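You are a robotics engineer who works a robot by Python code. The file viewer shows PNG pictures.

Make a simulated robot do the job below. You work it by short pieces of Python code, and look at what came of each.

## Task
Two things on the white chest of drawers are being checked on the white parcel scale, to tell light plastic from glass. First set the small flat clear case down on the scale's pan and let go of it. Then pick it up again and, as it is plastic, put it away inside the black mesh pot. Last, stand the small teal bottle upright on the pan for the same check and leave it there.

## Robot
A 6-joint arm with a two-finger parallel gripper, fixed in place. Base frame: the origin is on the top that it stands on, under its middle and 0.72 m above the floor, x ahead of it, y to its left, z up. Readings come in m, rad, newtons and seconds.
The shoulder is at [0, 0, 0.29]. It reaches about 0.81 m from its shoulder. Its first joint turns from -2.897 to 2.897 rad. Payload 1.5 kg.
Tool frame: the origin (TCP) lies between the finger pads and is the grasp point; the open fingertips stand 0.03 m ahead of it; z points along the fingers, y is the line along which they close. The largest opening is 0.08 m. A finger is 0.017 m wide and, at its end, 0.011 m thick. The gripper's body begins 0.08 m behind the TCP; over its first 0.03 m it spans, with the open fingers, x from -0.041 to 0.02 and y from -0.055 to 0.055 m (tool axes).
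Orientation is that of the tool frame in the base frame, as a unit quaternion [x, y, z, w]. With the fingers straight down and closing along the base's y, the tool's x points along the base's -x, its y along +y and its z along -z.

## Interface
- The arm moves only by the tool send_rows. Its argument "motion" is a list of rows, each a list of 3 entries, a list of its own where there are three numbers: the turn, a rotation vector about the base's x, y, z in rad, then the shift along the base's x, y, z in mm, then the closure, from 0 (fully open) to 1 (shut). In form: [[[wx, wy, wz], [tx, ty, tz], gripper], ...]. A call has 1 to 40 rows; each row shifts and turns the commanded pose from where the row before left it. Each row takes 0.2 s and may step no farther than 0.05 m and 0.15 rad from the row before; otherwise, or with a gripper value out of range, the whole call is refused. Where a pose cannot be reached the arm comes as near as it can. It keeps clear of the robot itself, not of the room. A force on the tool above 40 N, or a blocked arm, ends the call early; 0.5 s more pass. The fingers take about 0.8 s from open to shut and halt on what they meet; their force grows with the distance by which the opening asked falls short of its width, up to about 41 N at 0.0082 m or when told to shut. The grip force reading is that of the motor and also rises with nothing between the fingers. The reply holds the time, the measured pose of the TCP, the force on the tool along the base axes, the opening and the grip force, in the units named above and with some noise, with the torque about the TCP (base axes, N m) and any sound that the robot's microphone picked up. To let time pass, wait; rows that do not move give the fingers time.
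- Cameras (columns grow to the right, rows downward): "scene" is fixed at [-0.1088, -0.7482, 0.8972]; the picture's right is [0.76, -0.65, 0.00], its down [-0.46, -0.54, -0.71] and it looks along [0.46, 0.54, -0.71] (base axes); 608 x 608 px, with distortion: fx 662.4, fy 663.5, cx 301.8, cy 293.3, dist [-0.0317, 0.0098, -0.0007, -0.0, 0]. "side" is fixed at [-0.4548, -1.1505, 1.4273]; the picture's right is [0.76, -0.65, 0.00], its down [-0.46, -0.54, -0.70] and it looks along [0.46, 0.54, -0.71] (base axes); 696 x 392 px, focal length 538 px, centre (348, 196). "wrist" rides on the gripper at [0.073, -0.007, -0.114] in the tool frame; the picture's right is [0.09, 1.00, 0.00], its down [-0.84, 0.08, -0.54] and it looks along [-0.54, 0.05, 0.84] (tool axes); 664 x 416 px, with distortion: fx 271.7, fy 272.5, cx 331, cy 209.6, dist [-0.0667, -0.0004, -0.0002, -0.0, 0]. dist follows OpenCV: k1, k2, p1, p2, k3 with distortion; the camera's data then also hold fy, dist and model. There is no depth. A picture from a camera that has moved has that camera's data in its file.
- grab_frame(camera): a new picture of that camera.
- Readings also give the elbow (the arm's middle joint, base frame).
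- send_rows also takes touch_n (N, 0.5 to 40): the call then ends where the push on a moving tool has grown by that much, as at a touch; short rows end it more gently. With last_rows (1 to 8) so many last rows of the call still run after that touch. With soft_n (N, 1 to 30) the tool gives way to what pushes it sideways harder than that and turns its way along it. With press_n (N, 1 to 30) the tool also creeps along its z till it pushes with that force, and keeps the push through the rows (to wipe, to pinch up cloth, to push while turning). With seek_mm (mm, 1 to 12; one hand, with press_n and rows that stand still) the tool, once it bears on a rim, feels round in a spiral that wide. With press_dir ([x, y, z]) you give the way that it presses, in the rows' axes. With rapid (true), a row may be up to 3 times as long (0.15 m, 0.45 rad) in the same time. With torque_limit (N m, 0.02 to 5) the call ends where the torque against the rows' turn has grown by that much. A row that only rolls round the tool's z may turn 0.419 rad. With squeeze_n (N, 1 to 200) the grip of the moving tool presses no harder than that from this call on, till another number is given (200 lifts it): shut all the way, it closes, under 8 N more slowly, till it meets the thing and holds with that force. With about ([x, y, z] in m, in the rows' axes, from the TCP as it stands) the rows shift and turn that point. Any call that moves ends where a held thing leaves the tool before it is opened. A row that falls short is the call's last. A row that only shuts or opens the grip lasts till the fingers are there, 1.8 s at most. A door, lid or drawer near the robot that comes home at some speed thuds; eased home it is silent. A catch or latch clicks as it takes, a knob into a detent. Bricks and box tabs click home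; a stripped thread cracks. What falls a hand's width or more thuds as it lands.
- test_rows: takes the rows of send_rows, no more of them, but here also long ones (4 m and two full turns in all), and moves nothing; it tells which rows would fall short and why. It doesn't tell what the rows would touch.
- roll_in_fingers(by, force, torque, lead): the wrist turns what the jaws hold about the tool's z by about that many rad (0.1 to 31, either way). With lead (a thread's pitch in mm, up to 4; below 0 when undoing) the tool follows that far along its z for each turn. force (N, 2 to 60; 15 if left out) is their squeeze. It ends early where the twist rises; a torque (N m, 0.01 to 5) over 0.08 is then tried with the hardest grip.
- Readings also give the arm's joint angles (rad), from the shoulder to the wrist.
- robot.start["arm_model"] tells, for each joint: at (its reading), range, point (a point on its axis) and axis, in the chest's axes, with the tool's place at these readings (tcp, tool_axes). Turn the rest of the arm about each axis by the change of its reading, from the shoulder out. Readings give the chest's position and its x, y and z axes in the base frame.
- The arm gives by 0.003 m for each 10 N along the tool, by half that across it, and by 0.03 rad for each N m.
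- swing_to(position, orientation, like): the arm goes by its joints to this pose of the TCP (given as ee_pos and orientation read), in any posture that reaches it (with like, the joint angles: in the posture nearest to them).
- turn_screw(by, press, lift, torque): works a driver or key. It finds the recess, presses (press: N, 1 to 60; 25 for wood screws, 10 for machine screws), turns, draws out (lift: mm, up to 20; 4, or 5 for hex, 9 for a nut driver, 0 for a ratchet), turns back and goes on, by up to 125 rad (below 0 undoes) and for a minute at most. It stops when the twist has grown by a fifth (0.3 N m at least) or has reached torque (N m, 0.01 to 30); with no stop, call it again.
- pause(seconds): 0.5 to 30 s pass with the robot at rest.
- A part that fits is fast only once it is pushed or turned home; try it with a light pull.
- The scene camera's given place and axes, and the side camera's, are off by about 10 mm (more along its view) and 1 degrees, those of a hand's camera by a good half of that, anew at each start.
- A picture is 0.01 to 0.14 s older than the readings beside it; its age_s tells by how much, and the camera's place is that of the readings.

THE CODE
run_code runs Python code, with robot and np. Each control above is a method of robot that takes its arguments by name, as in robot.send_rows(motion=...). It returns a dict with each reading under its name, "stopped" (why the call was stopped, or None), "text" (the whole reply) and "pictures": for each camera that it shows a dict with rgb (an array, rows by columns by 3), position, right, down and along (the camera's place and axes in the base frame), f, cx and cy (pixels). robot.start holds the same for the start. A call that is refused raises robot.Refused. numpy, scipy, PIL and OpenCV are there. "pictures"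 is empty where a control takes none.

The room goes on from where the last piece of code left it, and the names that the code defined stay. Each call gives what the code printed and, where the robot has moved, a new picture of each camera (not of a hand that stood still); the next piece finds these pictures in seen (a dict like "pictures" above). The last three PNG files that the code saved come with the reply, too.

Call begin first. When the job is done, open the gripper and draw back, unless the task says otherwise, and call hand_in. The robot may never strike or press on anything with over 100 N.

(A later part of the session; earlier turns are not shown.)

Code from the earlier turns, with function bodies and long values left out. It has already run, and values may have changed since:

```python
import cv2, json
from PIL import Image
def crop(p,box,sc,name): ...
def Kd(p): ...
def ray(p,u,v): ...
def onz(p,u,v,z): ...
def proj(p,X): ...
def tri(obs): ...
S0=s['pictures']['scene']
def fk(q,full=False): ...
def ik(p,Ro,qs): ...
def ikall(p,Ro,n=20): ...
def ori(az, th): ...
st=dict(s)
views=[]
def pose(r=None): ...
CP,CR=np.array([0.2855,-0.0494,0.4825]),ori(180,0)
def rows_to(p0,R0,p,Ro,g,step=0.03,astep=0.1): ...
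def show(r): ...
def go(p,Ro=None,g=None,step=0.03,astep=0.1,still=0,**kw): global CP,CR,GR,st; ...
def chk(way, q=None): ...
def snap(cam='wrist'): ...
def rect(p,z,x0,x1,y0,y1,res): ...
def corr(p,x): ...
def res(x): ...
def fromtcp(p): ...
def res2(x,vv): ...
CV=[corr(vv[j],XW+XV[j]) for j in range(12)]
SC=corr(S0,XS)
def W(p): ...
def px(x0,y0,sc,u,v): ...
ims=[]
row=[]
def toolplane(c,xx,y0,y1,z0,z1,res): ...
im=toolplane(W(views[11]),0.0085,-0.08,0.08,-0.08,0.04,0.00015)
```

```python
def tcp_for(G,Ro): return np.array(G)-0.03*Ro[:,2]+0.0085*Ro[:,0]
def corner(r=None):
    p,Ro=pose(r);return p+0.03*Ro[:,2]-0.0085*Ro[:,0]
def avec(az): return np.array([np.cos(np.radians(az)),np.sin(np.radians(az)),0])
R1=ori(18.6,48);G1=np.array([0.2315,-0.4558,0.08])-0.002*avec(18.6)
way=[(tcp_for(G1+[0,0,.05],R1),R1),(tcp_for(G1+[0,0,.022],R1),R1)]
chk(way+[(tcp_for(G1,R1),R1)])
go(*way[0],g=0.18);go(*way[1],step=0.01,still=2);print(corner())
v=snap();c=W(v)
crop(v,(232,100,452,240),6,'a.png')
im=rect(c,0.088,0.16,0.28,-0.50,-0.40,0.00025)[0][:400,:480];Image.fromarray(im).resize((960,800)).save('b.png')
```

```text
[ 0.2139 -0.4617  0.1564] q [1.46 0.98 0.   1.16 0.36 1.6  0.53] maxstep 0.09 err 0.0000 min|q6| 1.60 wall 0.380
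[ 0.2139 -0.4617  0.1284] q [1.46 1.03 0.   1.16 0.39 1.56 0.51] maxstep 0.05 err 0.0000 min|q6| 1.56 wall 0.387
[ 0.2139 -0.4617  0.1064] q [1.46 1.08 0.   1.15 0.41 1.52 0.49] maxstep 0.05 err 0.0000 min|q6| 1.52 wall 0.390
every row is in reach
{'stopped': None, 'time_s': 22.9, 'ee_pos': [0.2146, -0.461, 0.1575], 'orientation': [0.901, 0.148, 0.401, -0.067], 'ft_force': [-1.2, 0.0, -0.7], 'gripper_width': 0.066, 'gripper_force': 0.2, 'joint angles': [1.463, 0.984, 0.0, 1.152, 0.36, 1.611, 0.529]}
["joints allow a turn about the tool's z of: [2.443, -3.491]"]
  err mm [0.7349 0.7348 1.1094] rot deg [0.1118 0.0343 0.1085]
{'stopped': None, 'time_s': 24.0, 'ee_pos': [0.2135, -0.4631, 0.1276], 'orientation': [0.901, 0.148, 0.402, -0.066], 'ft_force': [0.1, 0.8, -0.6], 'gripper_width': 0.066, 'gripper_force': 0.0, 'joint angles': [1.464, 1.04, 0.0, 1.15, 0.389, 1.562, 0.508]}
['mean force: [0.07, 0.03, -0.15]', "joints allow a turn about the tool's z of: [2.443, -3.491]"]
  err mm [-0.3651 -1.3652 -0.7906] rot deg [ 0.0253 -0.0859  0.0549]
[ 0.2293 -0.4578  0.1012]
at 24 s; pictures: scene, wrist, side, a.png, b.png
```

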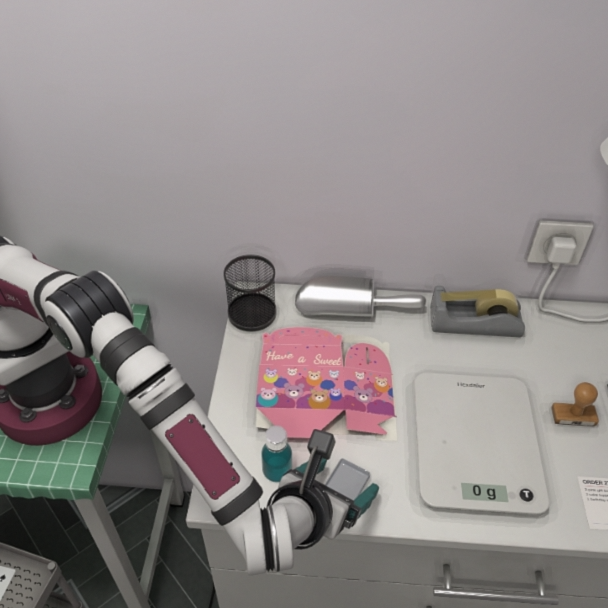

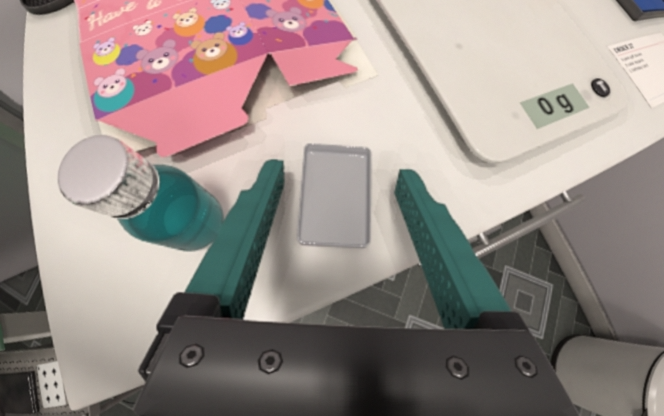

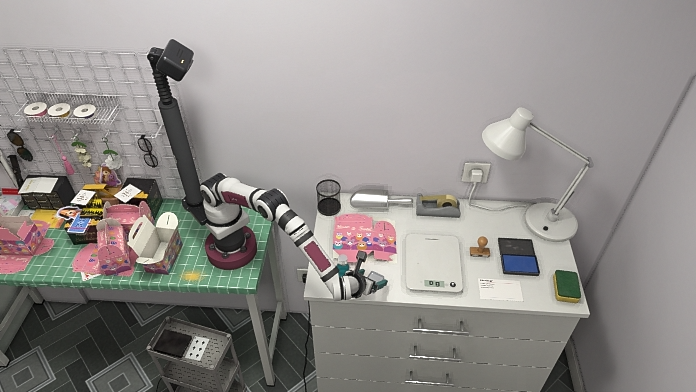

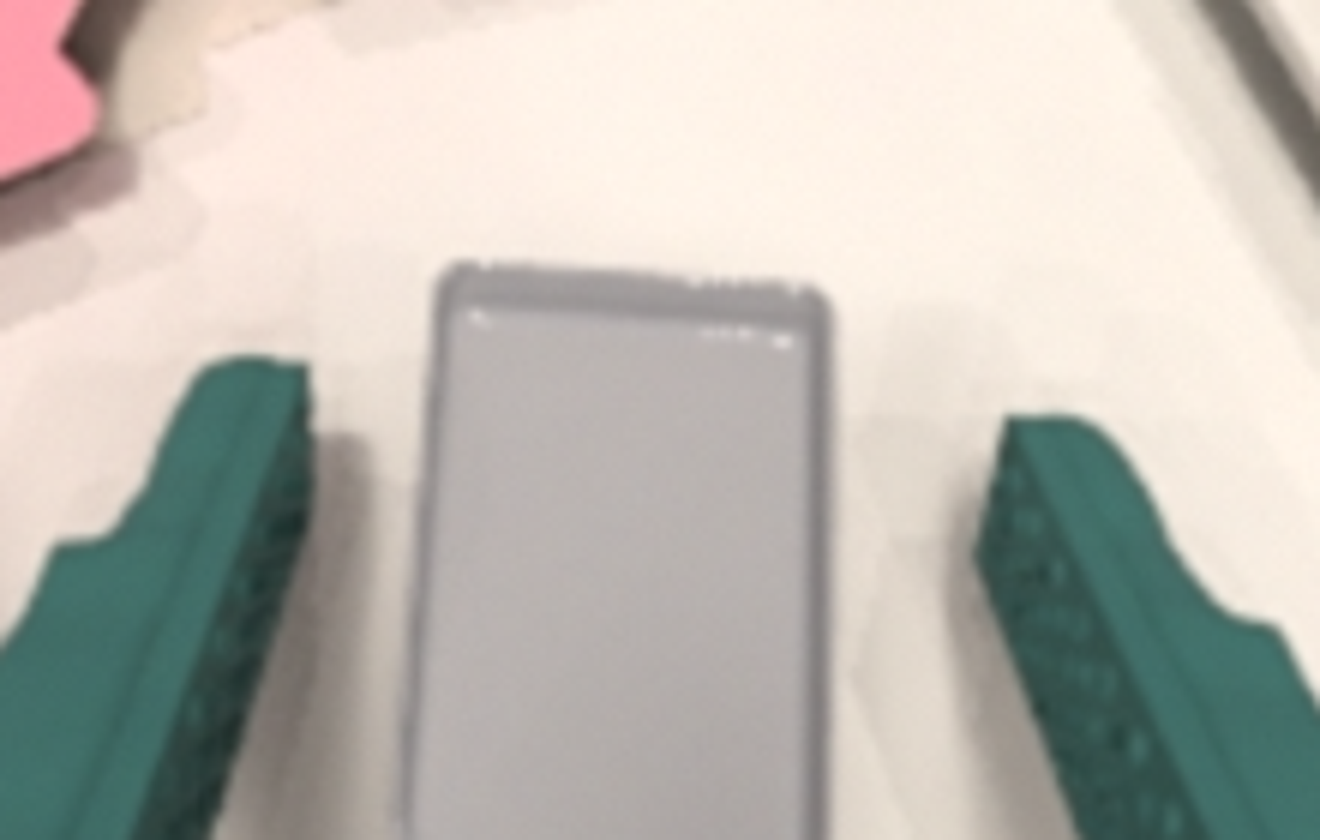

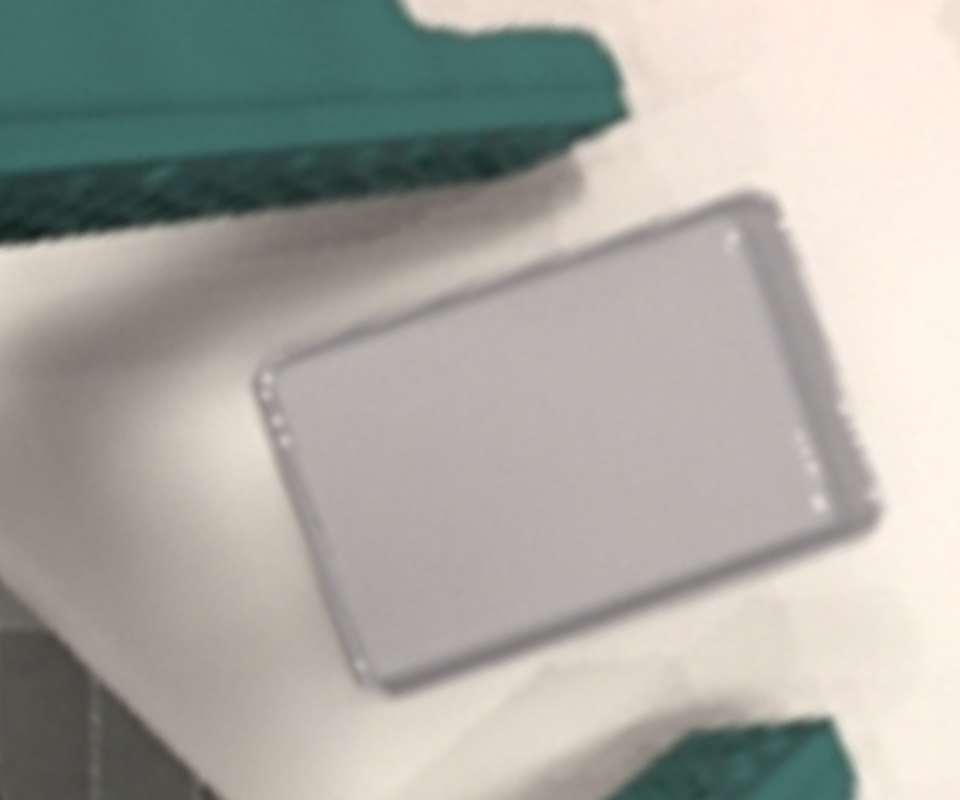

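```python
R1=ori(19,48);G1=np.array([0.2309,-0.4550,0.08])-0.001*avec(19)
go(tcp_for(G1+[0,0,.008],R1),R1,step=0.004,touch_n=4);print(corner())
if not st['stopped']:
    go(tcp_for(G1+[0,0,-.004],R1),R1,step=0.001,touch_n=2.5);print(corner())
```

```text
{'stopped': None, 'time_s': 25.2, 'ee_pos': [0.2138, -0.4622, 0.1131], 'orientation': [0.901, 0.152, 0.401, -0.069], 'ft_force': [0.4, -0.2, -0.5], 'gripper_width': 0.066, 'gripper_force': 0.0, 'joint angles': [1.463, 1.068, 0.0, 1.143, 0.396, 1.548, 0.49]}
["joints allow a turn about the tool's z of: [2.443, -3.491]"]
  err mm [-0.4525 -1.4678 -1.2906] rot deg [0.1342 0.0385 0.2135]
[ 0.2295 -0.4567  0.0867]
{'stopped': "stopped in row 12: the force on the tool changed by as much as was asked; the commanded pose now lies on the row's line, as far along as the tool got", 'time_s': 28.0, 'ee_pos': [0.2149, -0.4611, 0.1065], 'orientation': [0.901, 0.152, 0.401, -0.068], 'ft_force': [-0.1, 0.8, 0.5], 'gripper_width': 0.066, 'gripper_force': 0.0, 'joint angles': [1.461, 1.082, 0.0, 1.145, 0.405, 1.534, 0.483]}
["joints allow a turn about the tool's z of: [2.443, -3.491]", "stopped in row 12: the force on the tool changed by as much as was asked; the commanded pose now lies on the row's line, as far along as the tool got"]
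  err mm [ 0.6475 -0.3678  4.1094] rot deg [0.031  0.0212 0.1676]
[ 0.2306 -0.4556  0.0801]
at 28 s; pictures: scene, wrist, side
```

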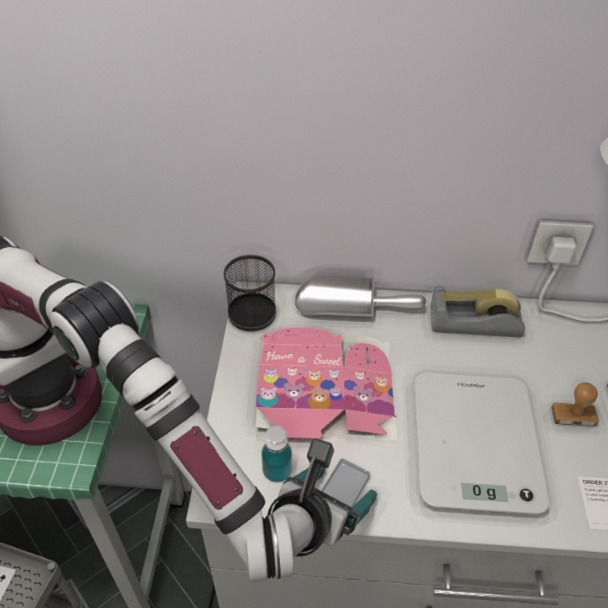

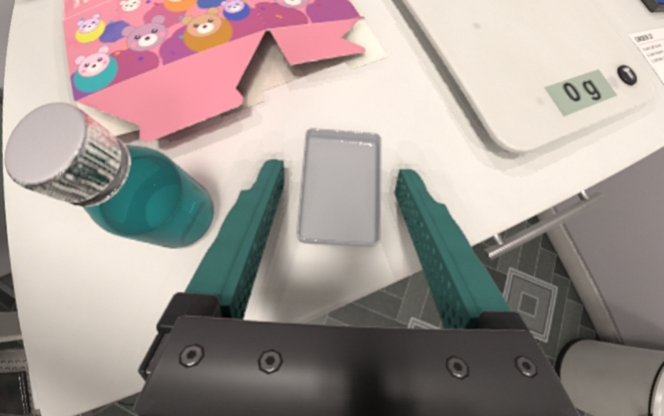

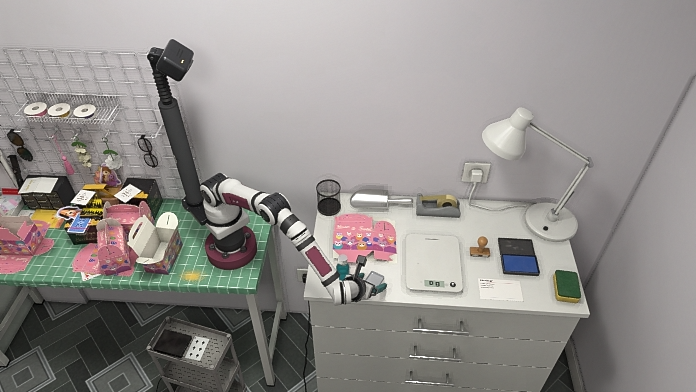

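```python
go(CP+[0,0,.001],still=1);print(corner())
go(CP,g=1.0,still=3,squeeze_n=12);print(corner());Gg=corner()
v0=snap()
go(CP+[0,0,.035],step=0.008,still=2);v=snap()
Image.fromarray(np.hstack([v0['rgb'][100:280,240:440],v['rgb'][100:280,240:440]])).resize((1400,630),Image.BICUBIC).save('a.png')
```

```text
{'stopped': None, 'time_s': 28.5, 'ee_pos': [0.2147, -0.4619, 0.1071], 'orientation': [0.901, 0.152, 0.401, -0.068], 'ft_force': [-0.2, -0.1, 0.3], 'gripper_width': 0.066, 'gripper_force': 0.0, 'joint angles': [1.461, 1.08, 0.0, 1.147, 0.405, 1.534, 0.485]}
["joints allow a turn about the tool's z of: [2.443, -3.491]"]
  err mm [-0.2 -0.8 -0.4] rot deg [0. 0. 0.]
[ 0.2304 -0.4564  0.0807]
{'stopped': None, 'time_s': 31.1, 'ee_pos': [0.2147, -0.4619, 0.1069], 'orientation': [0.901, 0.152, 0.401, -0.068], 'ft_force': [-0.1, 0.2, 0.2], 'gripper_width': 0.0458, 'gripper_force': 11.2, 'joint angles': [1.461, 1.08, 0.0, 1.147, 0.405, 1.534, 0.485]}
['mean force: [-0.09, -0.1, 0.04]', "joints allow a turn about the tool's z of: [2.443, -3.491]"]
  err mm [-0.2 -0.8 -0.6] rot deg [0. 0. 0.]
[ 0.2304 -0.4564  0.0805]
{'stopped': None, 'time_s': 32.6, 'ee_pos': [0.2137, -0.4606, 0.1433], 'orientation': [0.901, 0.152, 0.4, -0.068], 'ft_force': [0.3, -0.1, -0.4], 'gripper_width': 0.0458, 'gripper_force': 11.1, 'joint angles': [1.463, 1.005, 0.0, 1.157, 0.368, 1.59, 0.511]}
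['mean force: [0.24, -0.29, 0.24]', "joints allow a turn about the tool's z of: [2.443, -3.491]"]
  err mm [-1.2  0.5  0.8] rot deg [-0.0174  0.1033  0.0078]
at 33 s; pictures: scene, wrist, side, a.png
```

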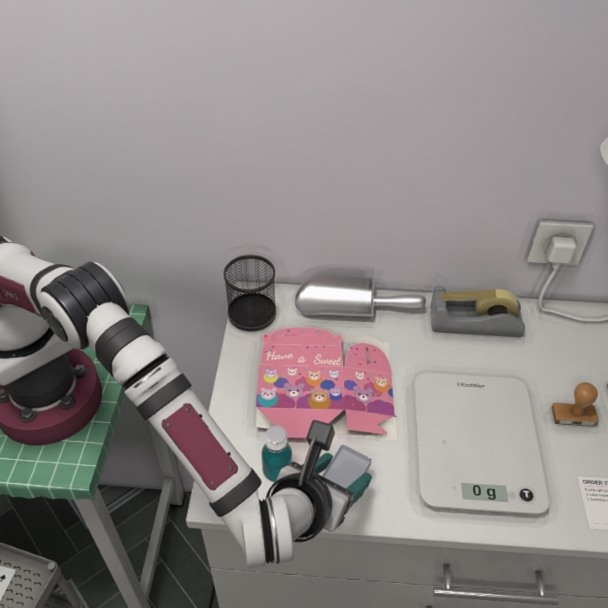

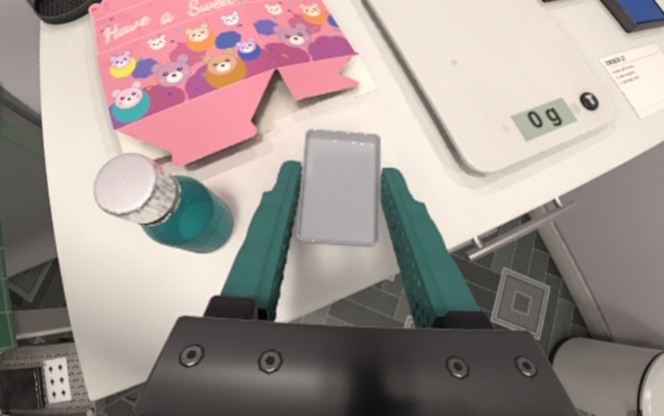

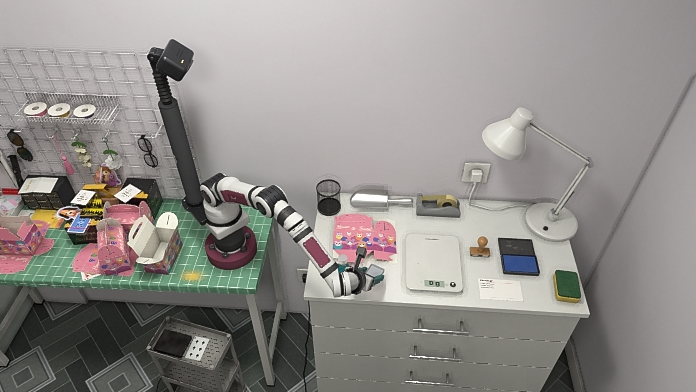

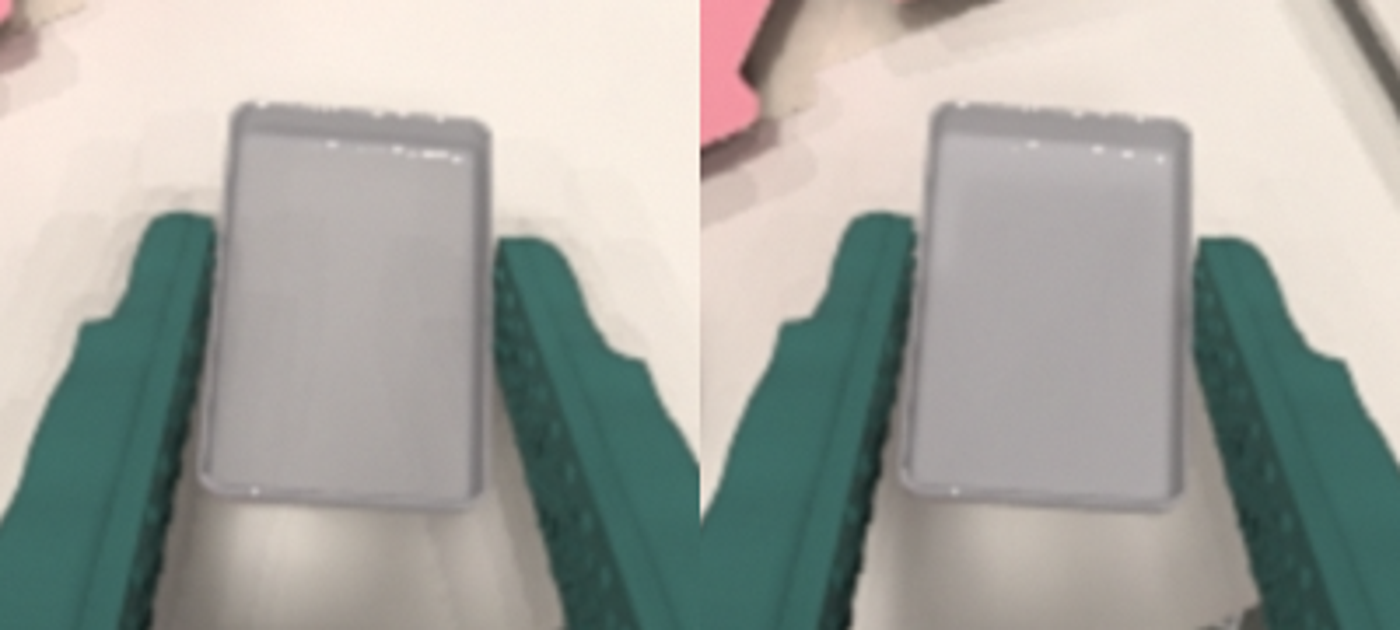

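```python
for (u,v) in [(135,128),(590,150),(680,695),(160,665)]: print('scale',onz(SC,*px(380,340,4,u,v),0.096))
R2=ori(3,48);G2=np.array([0.422,-0.512,0.096])
Rg=ori(3,62)
way=[(tcp_for([.24,-.47,.16],R1),R1),(tcp_for(G2+[0,0,.055],R2),R2),(tcp_for(G2+[0,0,.015],R2),R2)]
chk(way+[(tcp_for(G2,R2),R2),(tcp_for(G2-0.02*avec(3),Rg),Rg)])
```

```text
scale [ 0.4372 -0.3894  0.096 ]
scale [ 0.5617 -0.5095  0.096 ]
scale [ 0.4009 -0.6619  0.096 ]
scale [ 0.2809 -0.5446  0.096 ]
[ 0.2243 -0.4754  0.1864] q [1.45 0.99 0.   1.02 0.3  1.71 0.59] maxstep 0.07 err 0.0000 min|q6| 1.65 wall 0.380
[ 0.4054 -0.5129  0.1774] q [1.14 1.24 0.   0.55 0.48 1.35 1.28] maxstep 0.15 err 0.0000 min|q6| 1.35 wall 0.318
[ 0.4054 -0.5129  0.1374] q [1.14 1.3  0.   0.57 0.53 1.29 1.23] maxstep 0.04 err 0.0000 min|q6| 1.29 wall 0.319
[ 0.4054 -0.5129  0.1224] q [1.14 1.33 0.   0.57 0.55 1.27 1.21] maxstep 0.03 err 0.0000 min|q6| 1.27 wall 0.320
[ 0.3796 -0.5142  0.1176] q [1.24 1.31 0.   0.79 0.88 1.31 0.83] maxstep 0.14 err 0.0000 min|q6| 1.25 wall 0.329
every row is in reach
at 33 s; pictures: scene, wrist, side
```

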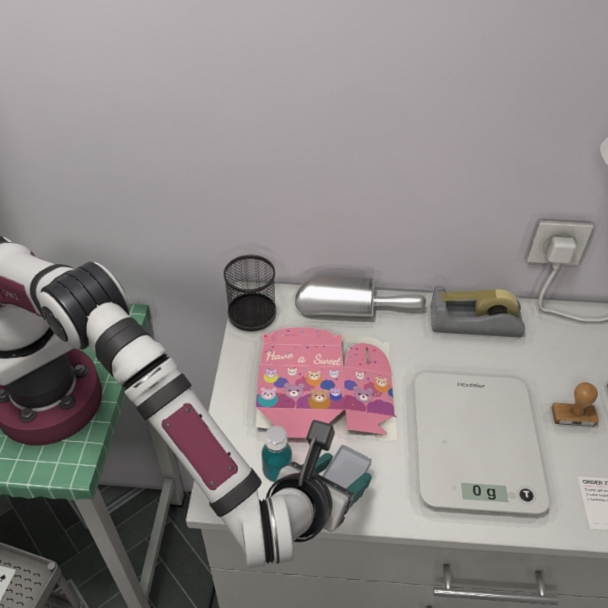

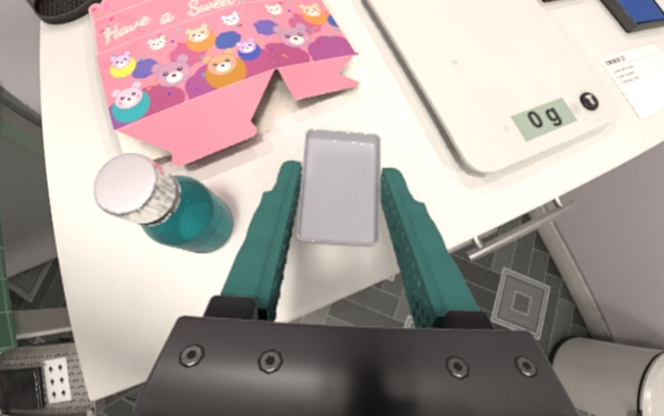

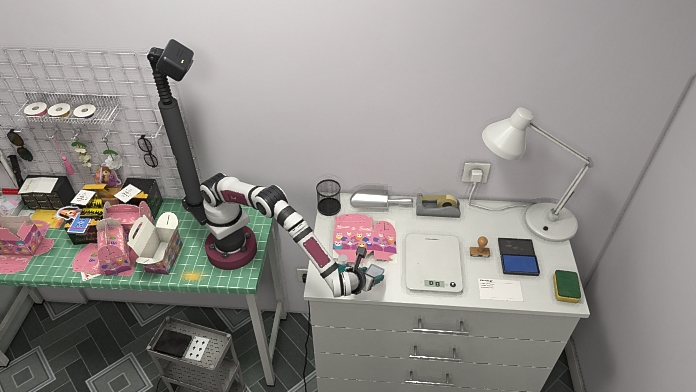

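```python
go(*way[0],step=0.02);go(*way[1],step=0.02,astep=0.06);go(*way[2],step=0.01,still=2);print(corner())
v=snap();c=W(v)
```

```text
{'stopped': None, 'time_s': 33.6, 'ee_pos': [0.2226, -0.4748, 0.1887], 'orientation': [0.901, 0.152, 0.4, -0.068], 'ft_force': [0.0, -0.7, -0.4], 'gripper_width': 0.0458, 'gripper_force': 11.1, 'joint angles': [1.447, 0.991, 0.0, 1.016, 0.298, 1.714, 0.586]}
["joints allow a turn about the tool's z of: [2.269, -3.491]"]
  err mm [-1.698   0.6066  2.3094] rot deg [0.0137 0.1245 0.1753]
{'stopped': None, 'time_s': 36.2, 'ee_pos': [0.4027, -0.5128, 0.1785], 'orientation': [0.913, 0.022, 0.408, -0.011], 'ft_force': [0.6, 0.3, 0.6], 'gripper_width': 0.0458, 'gripper_force': 11.5, 'joint angles': [1.145, 1.23, 0.0, 0.571, 0.489, 1.346, 1.267]}
["joints allow a turn about the tool's z of: [1.745, -4.189]"]
  err mm [-2.716   0.0691  1.1094] rot deg [ 0.1302 -0.1543 -0.1849]
{'stopped': None, 'time_s': 37.5, 'ee_pos': [0.4042, -0.5111, 0.1351], 'orientation': [0.912, 0.022, 0.408, -0.011], 'ft_force': [-0.4, -0.2, -0.8], 'gripper_width': 0.0458, 'gripper_force': 10.9, 'joint angles': [1.145, 1.288, 0.0, 0.602, 0.55, 1.274, 1.215]}
['mean force: [0.33, -0.02, -0.66]', "joints allow a turn about the tool's z of: [1.745, -4.189]"]
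  err mm [-1.216   1.7691 -2.2906] rot deg [ 0.1315 -0.201  -0.1823]
[ 0.4209 -0.5102  0.1088]
at 38 s; pictures: scene, wrist, side
```

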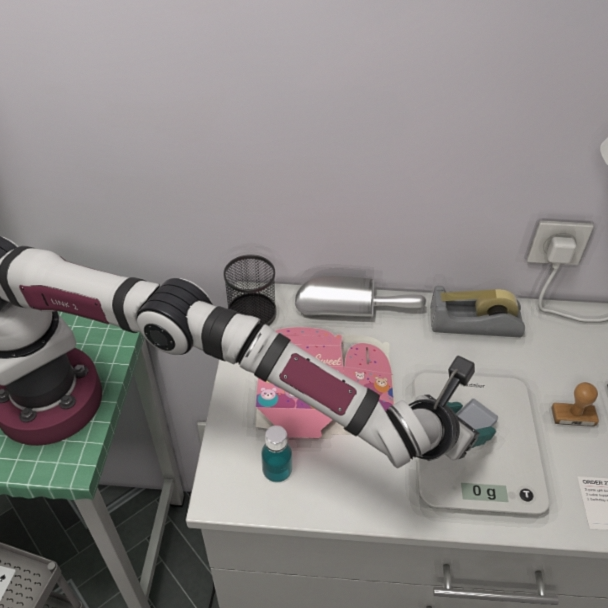

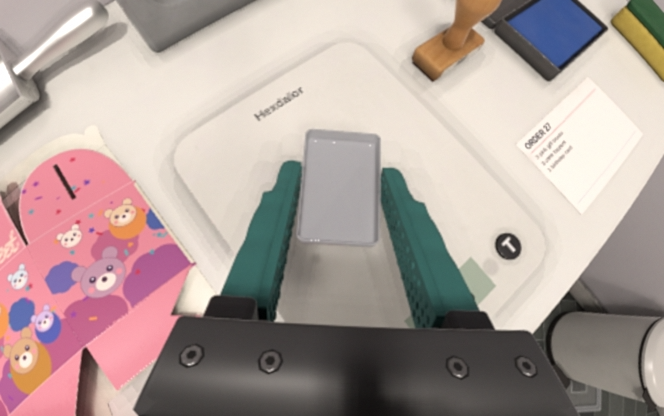

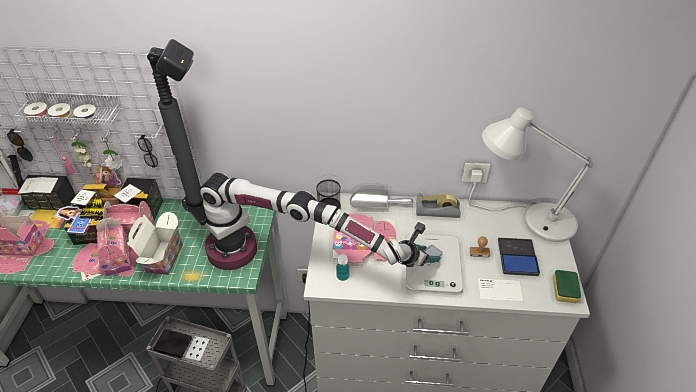

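```python
go(tcp_for(G2+[0,0,-.004],R2),R2,step=0.001,touch_n=2.5);print(corner())
crop(snap('scene'),(400,360,570,530),5,'a.png')
```

```text
{'stopped': "stopped in row 14: the force on the tool changed by as much as was asked; the commanded pose now lies on the row's line, as far along as the tool got", 'time_s': 40.9, 'ee_pos': [0.4041, -0.5117, 0.1244], 'orientation': [0.912, 0.022, 0.408, -0.011], 'ft_force': [-0.4, -0.4, 0.2], 'gripper_width': 0.0458, 'gripper_force': 11.1, 'joint angles': [1.143, 1.312, 0.0, 0.59, 0.557, 1.264, 1.21]}
["joints allow a turn about the tool's z of: [1.745, -4.189]", "stopped in row 14: the force on the tool changed by as much as was asked; the commanded pose now lies on the row's line, as far along as the tool got"]
  err mm [-1.316   1.1691  6.0094] rot deg [ 0.1315 -0.201  -0.1823]
[ 0.4208 -0.5108  0.0981]
at 41 s; pictures: scene, wrist, side, a.png
```

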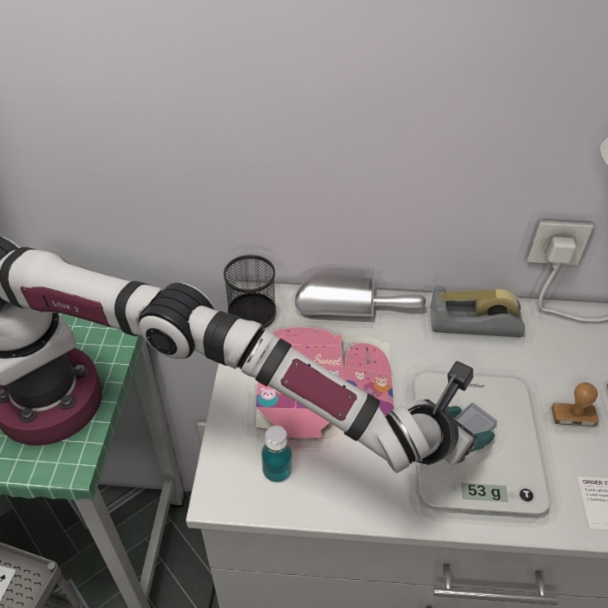

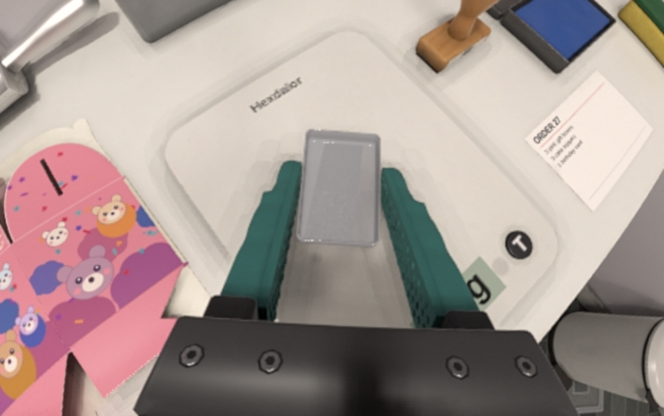

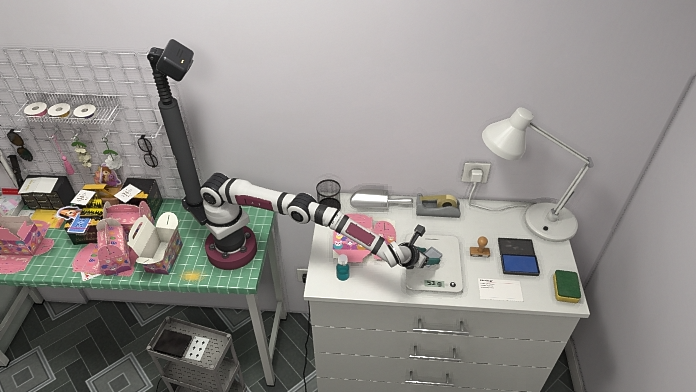

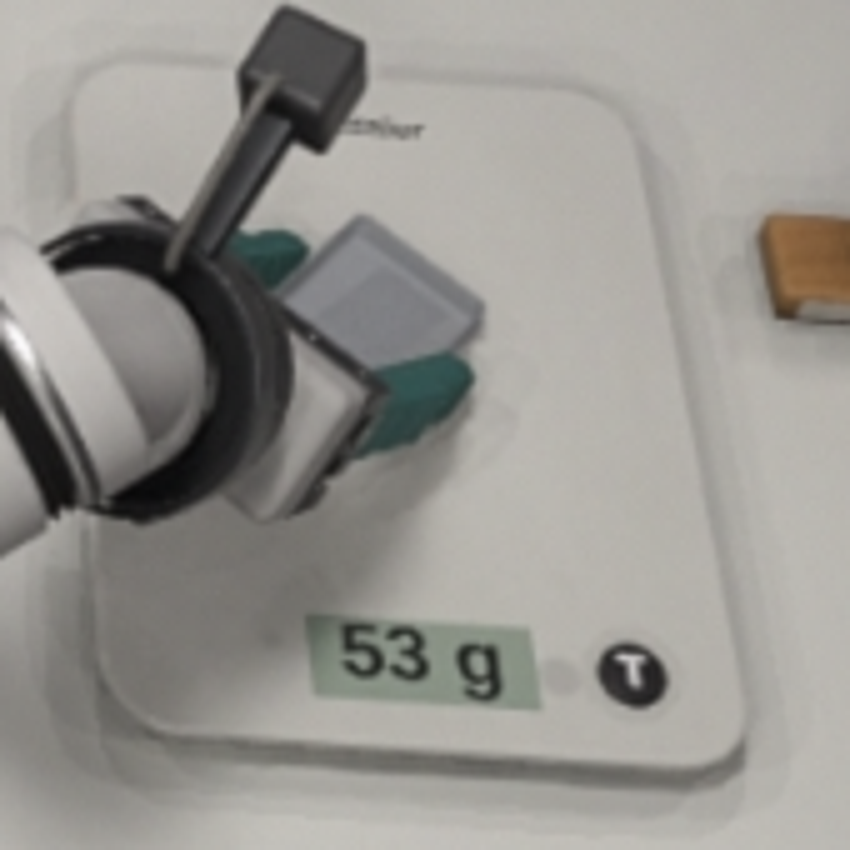

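```python
go(CP,g=0.15,still=3)
go(CP+[0,0,.02],step=0.007)
go(CP+[-0.03,0,.05],step=0.02)
st=robot.pause(seconds=3);show(st)
v=snap();c=W(v)
crop(snap('scene'),(400,360,570,530),5,'a.png')
im=rect(c,0.103,0.36,0.48,-0.56,-0.46,0.000125)[0];Image.fromarray(im).save('b.png')
```

```text
{'stopped': None, 'time_s': 42.0, 'ee_pos': [0.4041, -0.5117, 0.1244], 'orientation': [0.912, 0.022, 0.408, -0.011], 'ft_force': [0.2, 0.0, -0.1], 'gripper_width': 0.0676, 'gripper_force': 0.1, 'joint angles': [1.143, 1.312, 0.0, 0.59, 0.557, 1.264, 1.21]}
['mean force: [0.26, -0.07, 0.23]', "joints allow a turn about the tool's z of: [1.745, -4.189]"]
  err mm [0. 0. 0.] rot deg [0. 0. 0.]
{'stopped': None, 'time_s': 43.0, 'ee_pos': [0.4049, -0.5113, 0.1474], 'orientation': [0.912, 0.022, 0.408, -0.01], 'ft_force': [0.2, 0.8, 0.7], 'gripper_width': 0.0676, 'gripper_force': 0.0, 'joint angles': [1.141, 1.271, 0.0, 0.599, 0.534, 1.288, 1.232]}
["joints allow a turn about the tool's z of: [1.745, -4.189]"]
  err mm [0.8 0.4 3. ] rot deg [-0.1046 -0.0025 -0.0468]
{'stopped': None, 'time_s': 44.0, 'ee_pos': [0.3745, -0.5133, 0.1951], 'orientation': [0.913, 0.022, 0.408, -0.009], 'ft_force': [-0.5, -1.1, 0.0], 'gripper_width': 0.0676, 'gripper_force': 0.1, 'joint angles': [1.194, 1.115, 0.0, 0.74, 0.511, 1.344, 1.189]}
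["joints allow a turn about the tool's z of: [1.745, -4.189]"]
  err mm [ 0.4 -1.6  0.7] rot deg [-0.2103  0.0417 -0.0961]
{'stopped': None, 'time_s': 47.0, 'ee_pos': [0.375, -0.5131, 0.1947], 'orientation': [0.913, 0.022, 0.408, -0.01], 'ft_force': [-0.1, -0.2, 1.0], 'gripper_width': 0.0676, 'gripper_force': 0.0, 'joint angles': [1.194, 1.119, 0.0, 0.735, 0.508, 1.349, 1.19]}
['mean force: [-0.09, 0.15, -0.06]']
at 47 s; pictures: scene, wrist, side, a.png, b.png
```

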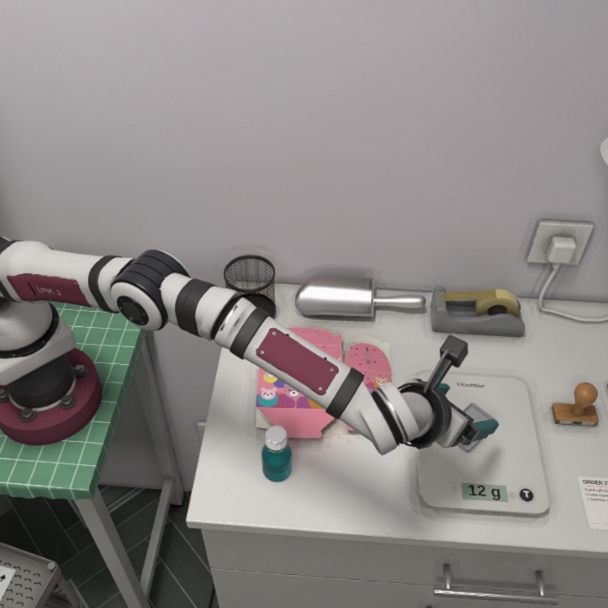

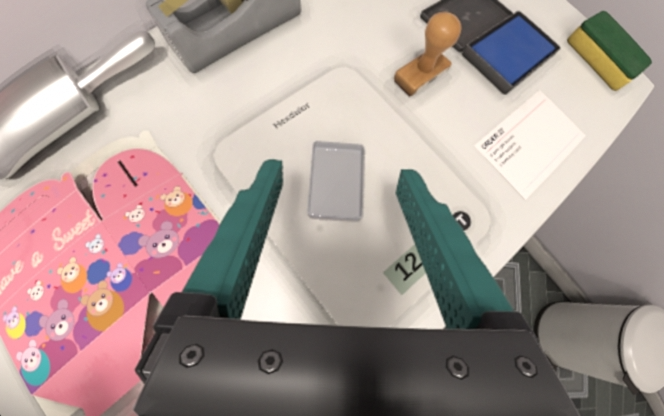

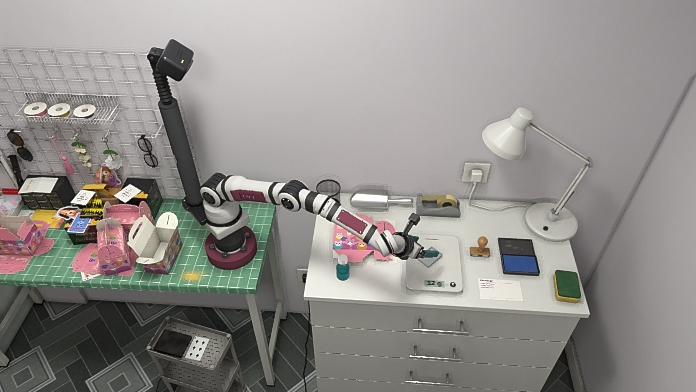

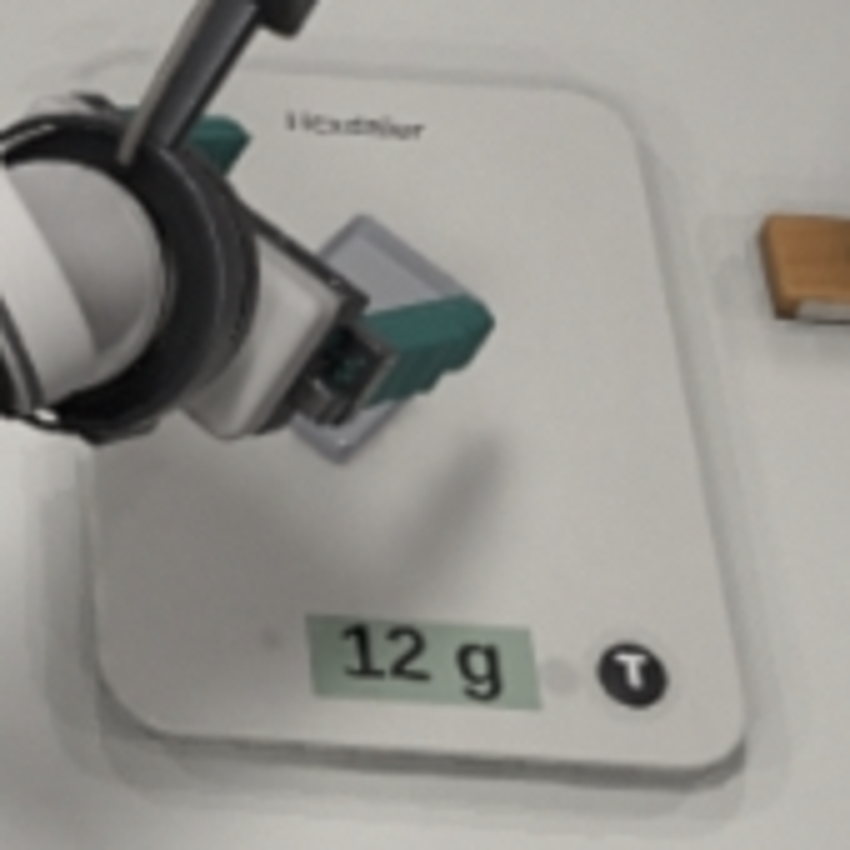

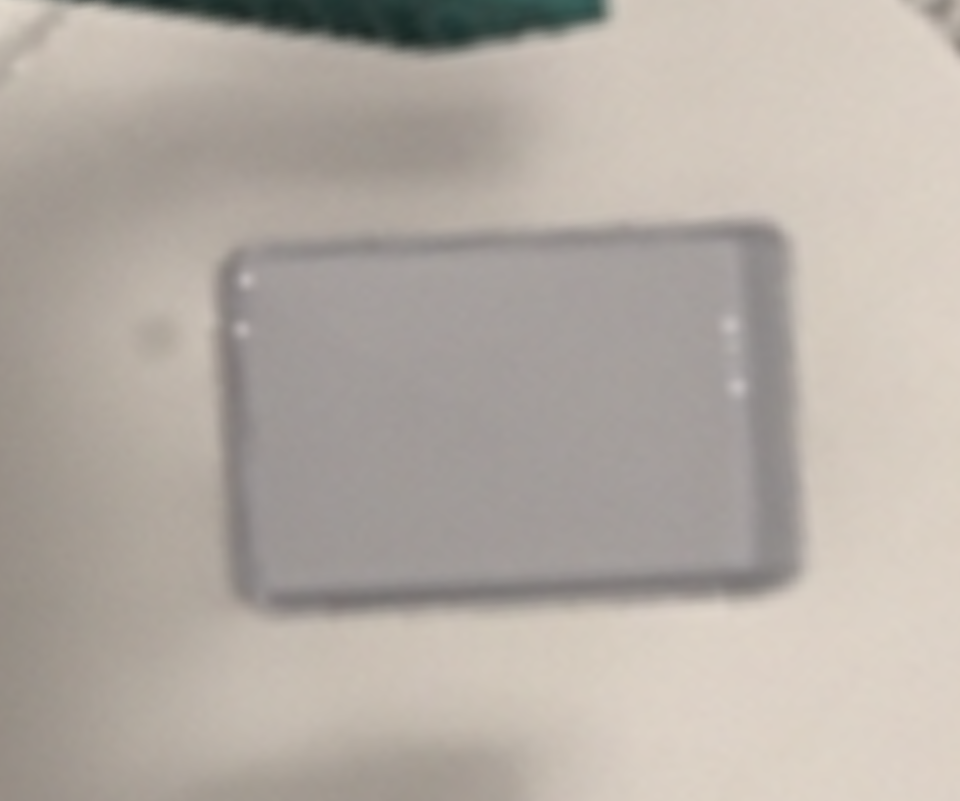

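```python
R3=ori(3,64);C3=np.array([0.4230,-0.5119,0.0975]);G3=C3-0.017*avec(3)
way=[(tcp_for(G3+[-.01,0,.05],R3),R3),(tcp_for(G3+[0,0,.018],R3),R3)]
chk(way+[(tcp_for(G3,R3),R3)])
go(*way[0],step=0.02,astep=0.05);go(*way[1],step=0.008,still=2,touch_n=5);print(corner())
v=snap();c=W(v)
im=rect(c,0.103,0.36,0.48,-0.56,-0.46,0.000125)[0];Image.fromarray(im).save('b.png')
crop(snap('side'),(300,180,480,310),6,'a.png')
```

```text
[ 0.3728 -0.514   0.1683] q [1.26 1.2  0.   0.86 0.88 1.35 0.83] maxstep 0.14 err 0.0000 min|q6| 1.32 wall 0.334
[ 0.3828 -0.514   0.1363] q [1.24 1.28 0.   0.8  0.91 1.33 0.82] maxstep 0.04 err 0.0000 min|q6| 1.33 wall 0.345
[ 0.3828 -0.514   0.1183] q [1.24 1.33 0.   0.78 0.92 1.32 0.8 ] maxstep 0.04 err 0.0000 min|q6| 1.32 wall 0.346
every row is in reach
{'stopped': None, 'time_s': 48.6, 'ee_pos': [0.3733, -0.516, 0.1708], 'orientation': [0.848, 0.021, 0.529, -0.012], 'ft_force': [-0.9, 0.6, 0.1], 'gripper_width': 0.0676, 'gripper_force': 0.1, 'joint angles': [1.255, 1.203, 0.0, 0.843, 0.873, 1.356, 0.843]}
["joints allow a turn about the tool's z of: [2.094, -3.84]"]
  err mm [ 0.4825 -1.9941  2.5091] rot deg [-0.1113  0.0835 -0.2296]
{'stopped': None, 'time_s': 50.5, 'ee_pos': [0.3843, -0.5149, 0.1375], 'orientation': [0.848, 0.021, 0.529, -0.013], 'ft_force': [0.1, -0.5, -0.3], 'gripper_width': 0.0676, 'gripper_force': 0.1, 'joint angles': [1.237, 1.286, 0.0, 0.791, 0.902, 1.325, 0.826]}
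['mean force: [0.06, 0.2, 0.03]', "joints allow a turn about the tool's z of: [2.094, -3.84]"]
  err mm [ 1.4825 -0.8941  1.2091] rot deg [-0.0141  0.0861 -0.1689]
[ 0.4075 -0.5138  0.1167]
at 51 s; pictures: scene, wrist, side, b.png, a.png
```

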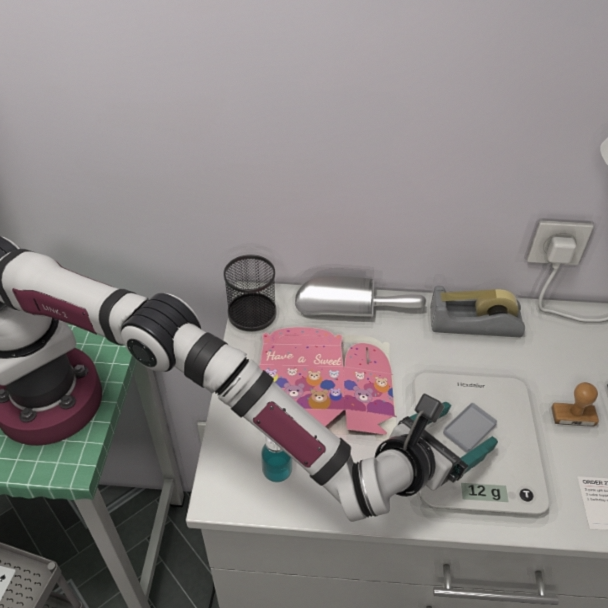

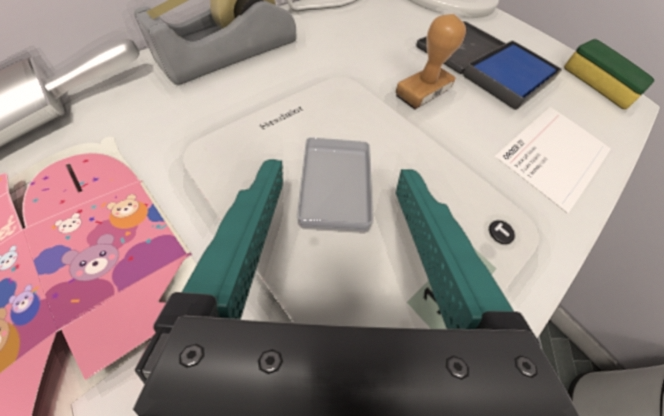

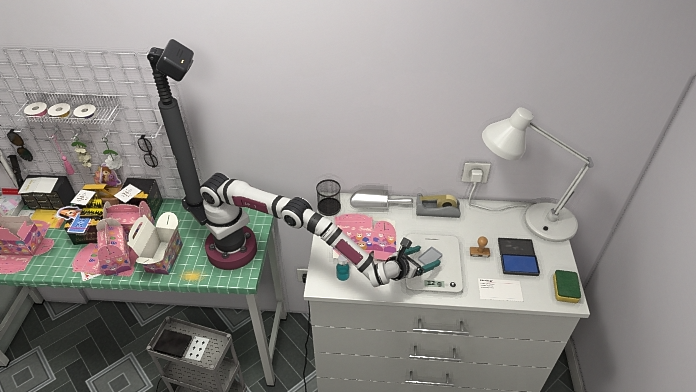

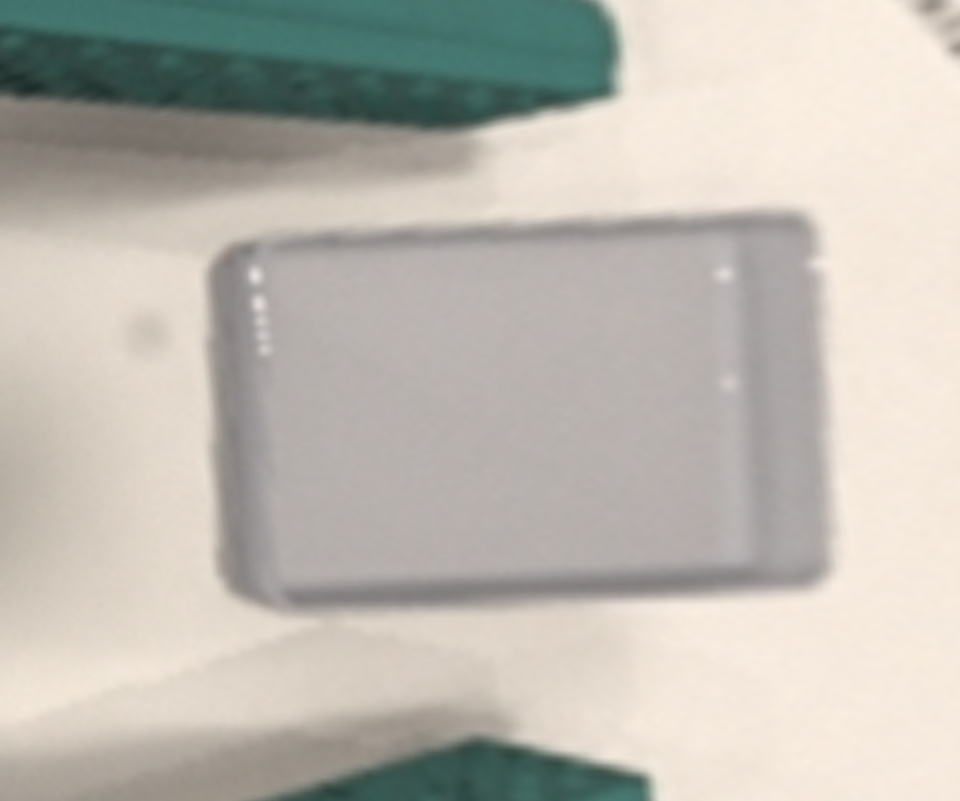

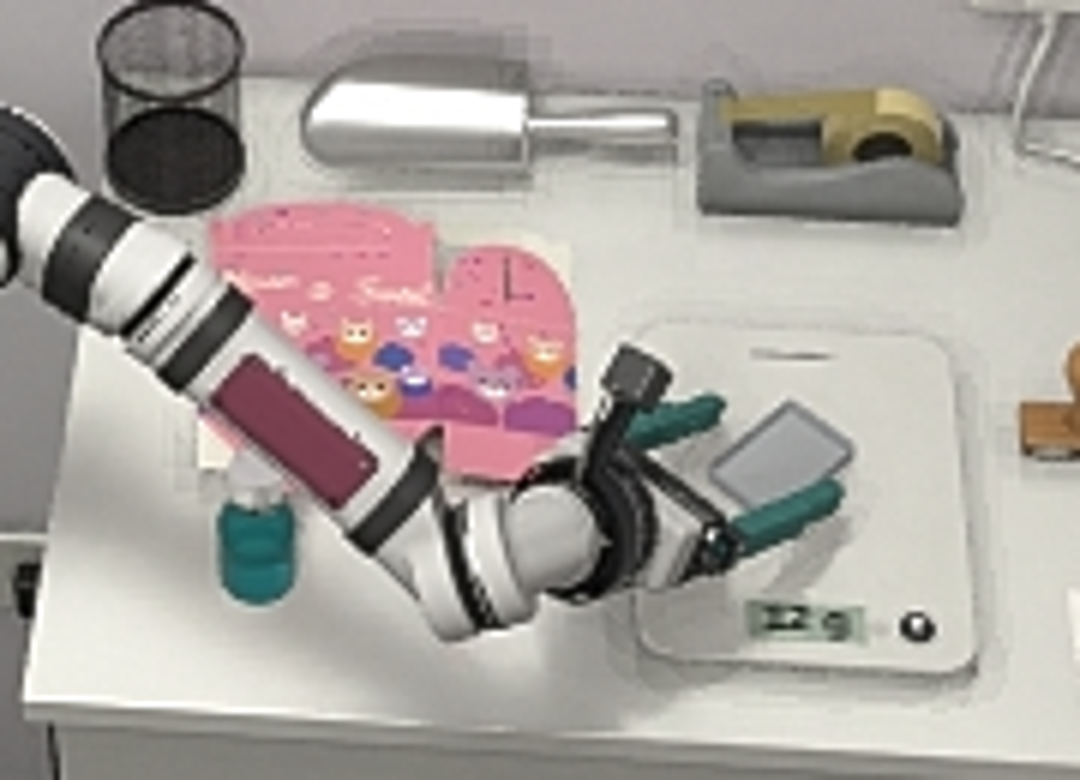

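```python
G3=np.array([0.4055,-0.5116,0.0975])
go(tcp_for(G3+[0,0,.007],R3),R3,step=0.003,touch_n=4);print(corner())
if not st['stopped']:
    go(tcp_for(G3+[0,0,-.004],R3),R3,step=0.0008,touch_n=2.2);print(corner())
```

```text
{'stopped': None, 'time_s': 51.8, 'ee_pos': [0.3835, -0.5154, 0.1268], 'orientation': [0.848, 0.021, 0.529, -0.013], 'ft_force': [0.1, -0.2, 0.3], 'gripper_width': 0.0676, 'gripper_force': 0.0, 'joint angles': [1.237, 1.307, 0.0, 0.787, 0.911, 1.318, 0.81]}
["joints allow a turn about the tool's z of: [2.094, -3.665]"]
  err mm [ 1.2058 -2.5838  1.5091] rot deg [-0.0141  0.0861 -0.1689]
[ 0.4067 -0.5143  0.106 ]
{'stopped': "stopped in row 11: the force on the tool changed by as much as was asked; the commanded pose now lies on the row's line, as far along as the tool got", 'time_s': 54.6, 'ee_pos': [0.3841, -0.5132, 0.1188], 'orientation': [0.848, 0.021, 0.529, -0.013], 'ft_force': [-0.3, 0.7, 0.1], 'gripper_width': 0.0676, 'gripper_force': 0.1, 'joint angles': [1.237, 1.319, 0.0, 0.789, 0.922, 1.312, 0.798]}
["joints allow a turn about the tool's z of: [2.094, -3.665]", "stopped in row 11: the force on the tool changed by as much as was asked; the commanded pose now lies on the row's line, as far along as the tool got"]
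  err mm [ 1.8058 -0.3838  4.5091] rot deg [-0.0141  0.0861 -0.1689]
[ 0.4073 -0.5121  0.098 ]
at 55 s; pictures: scene, wrist, side
```

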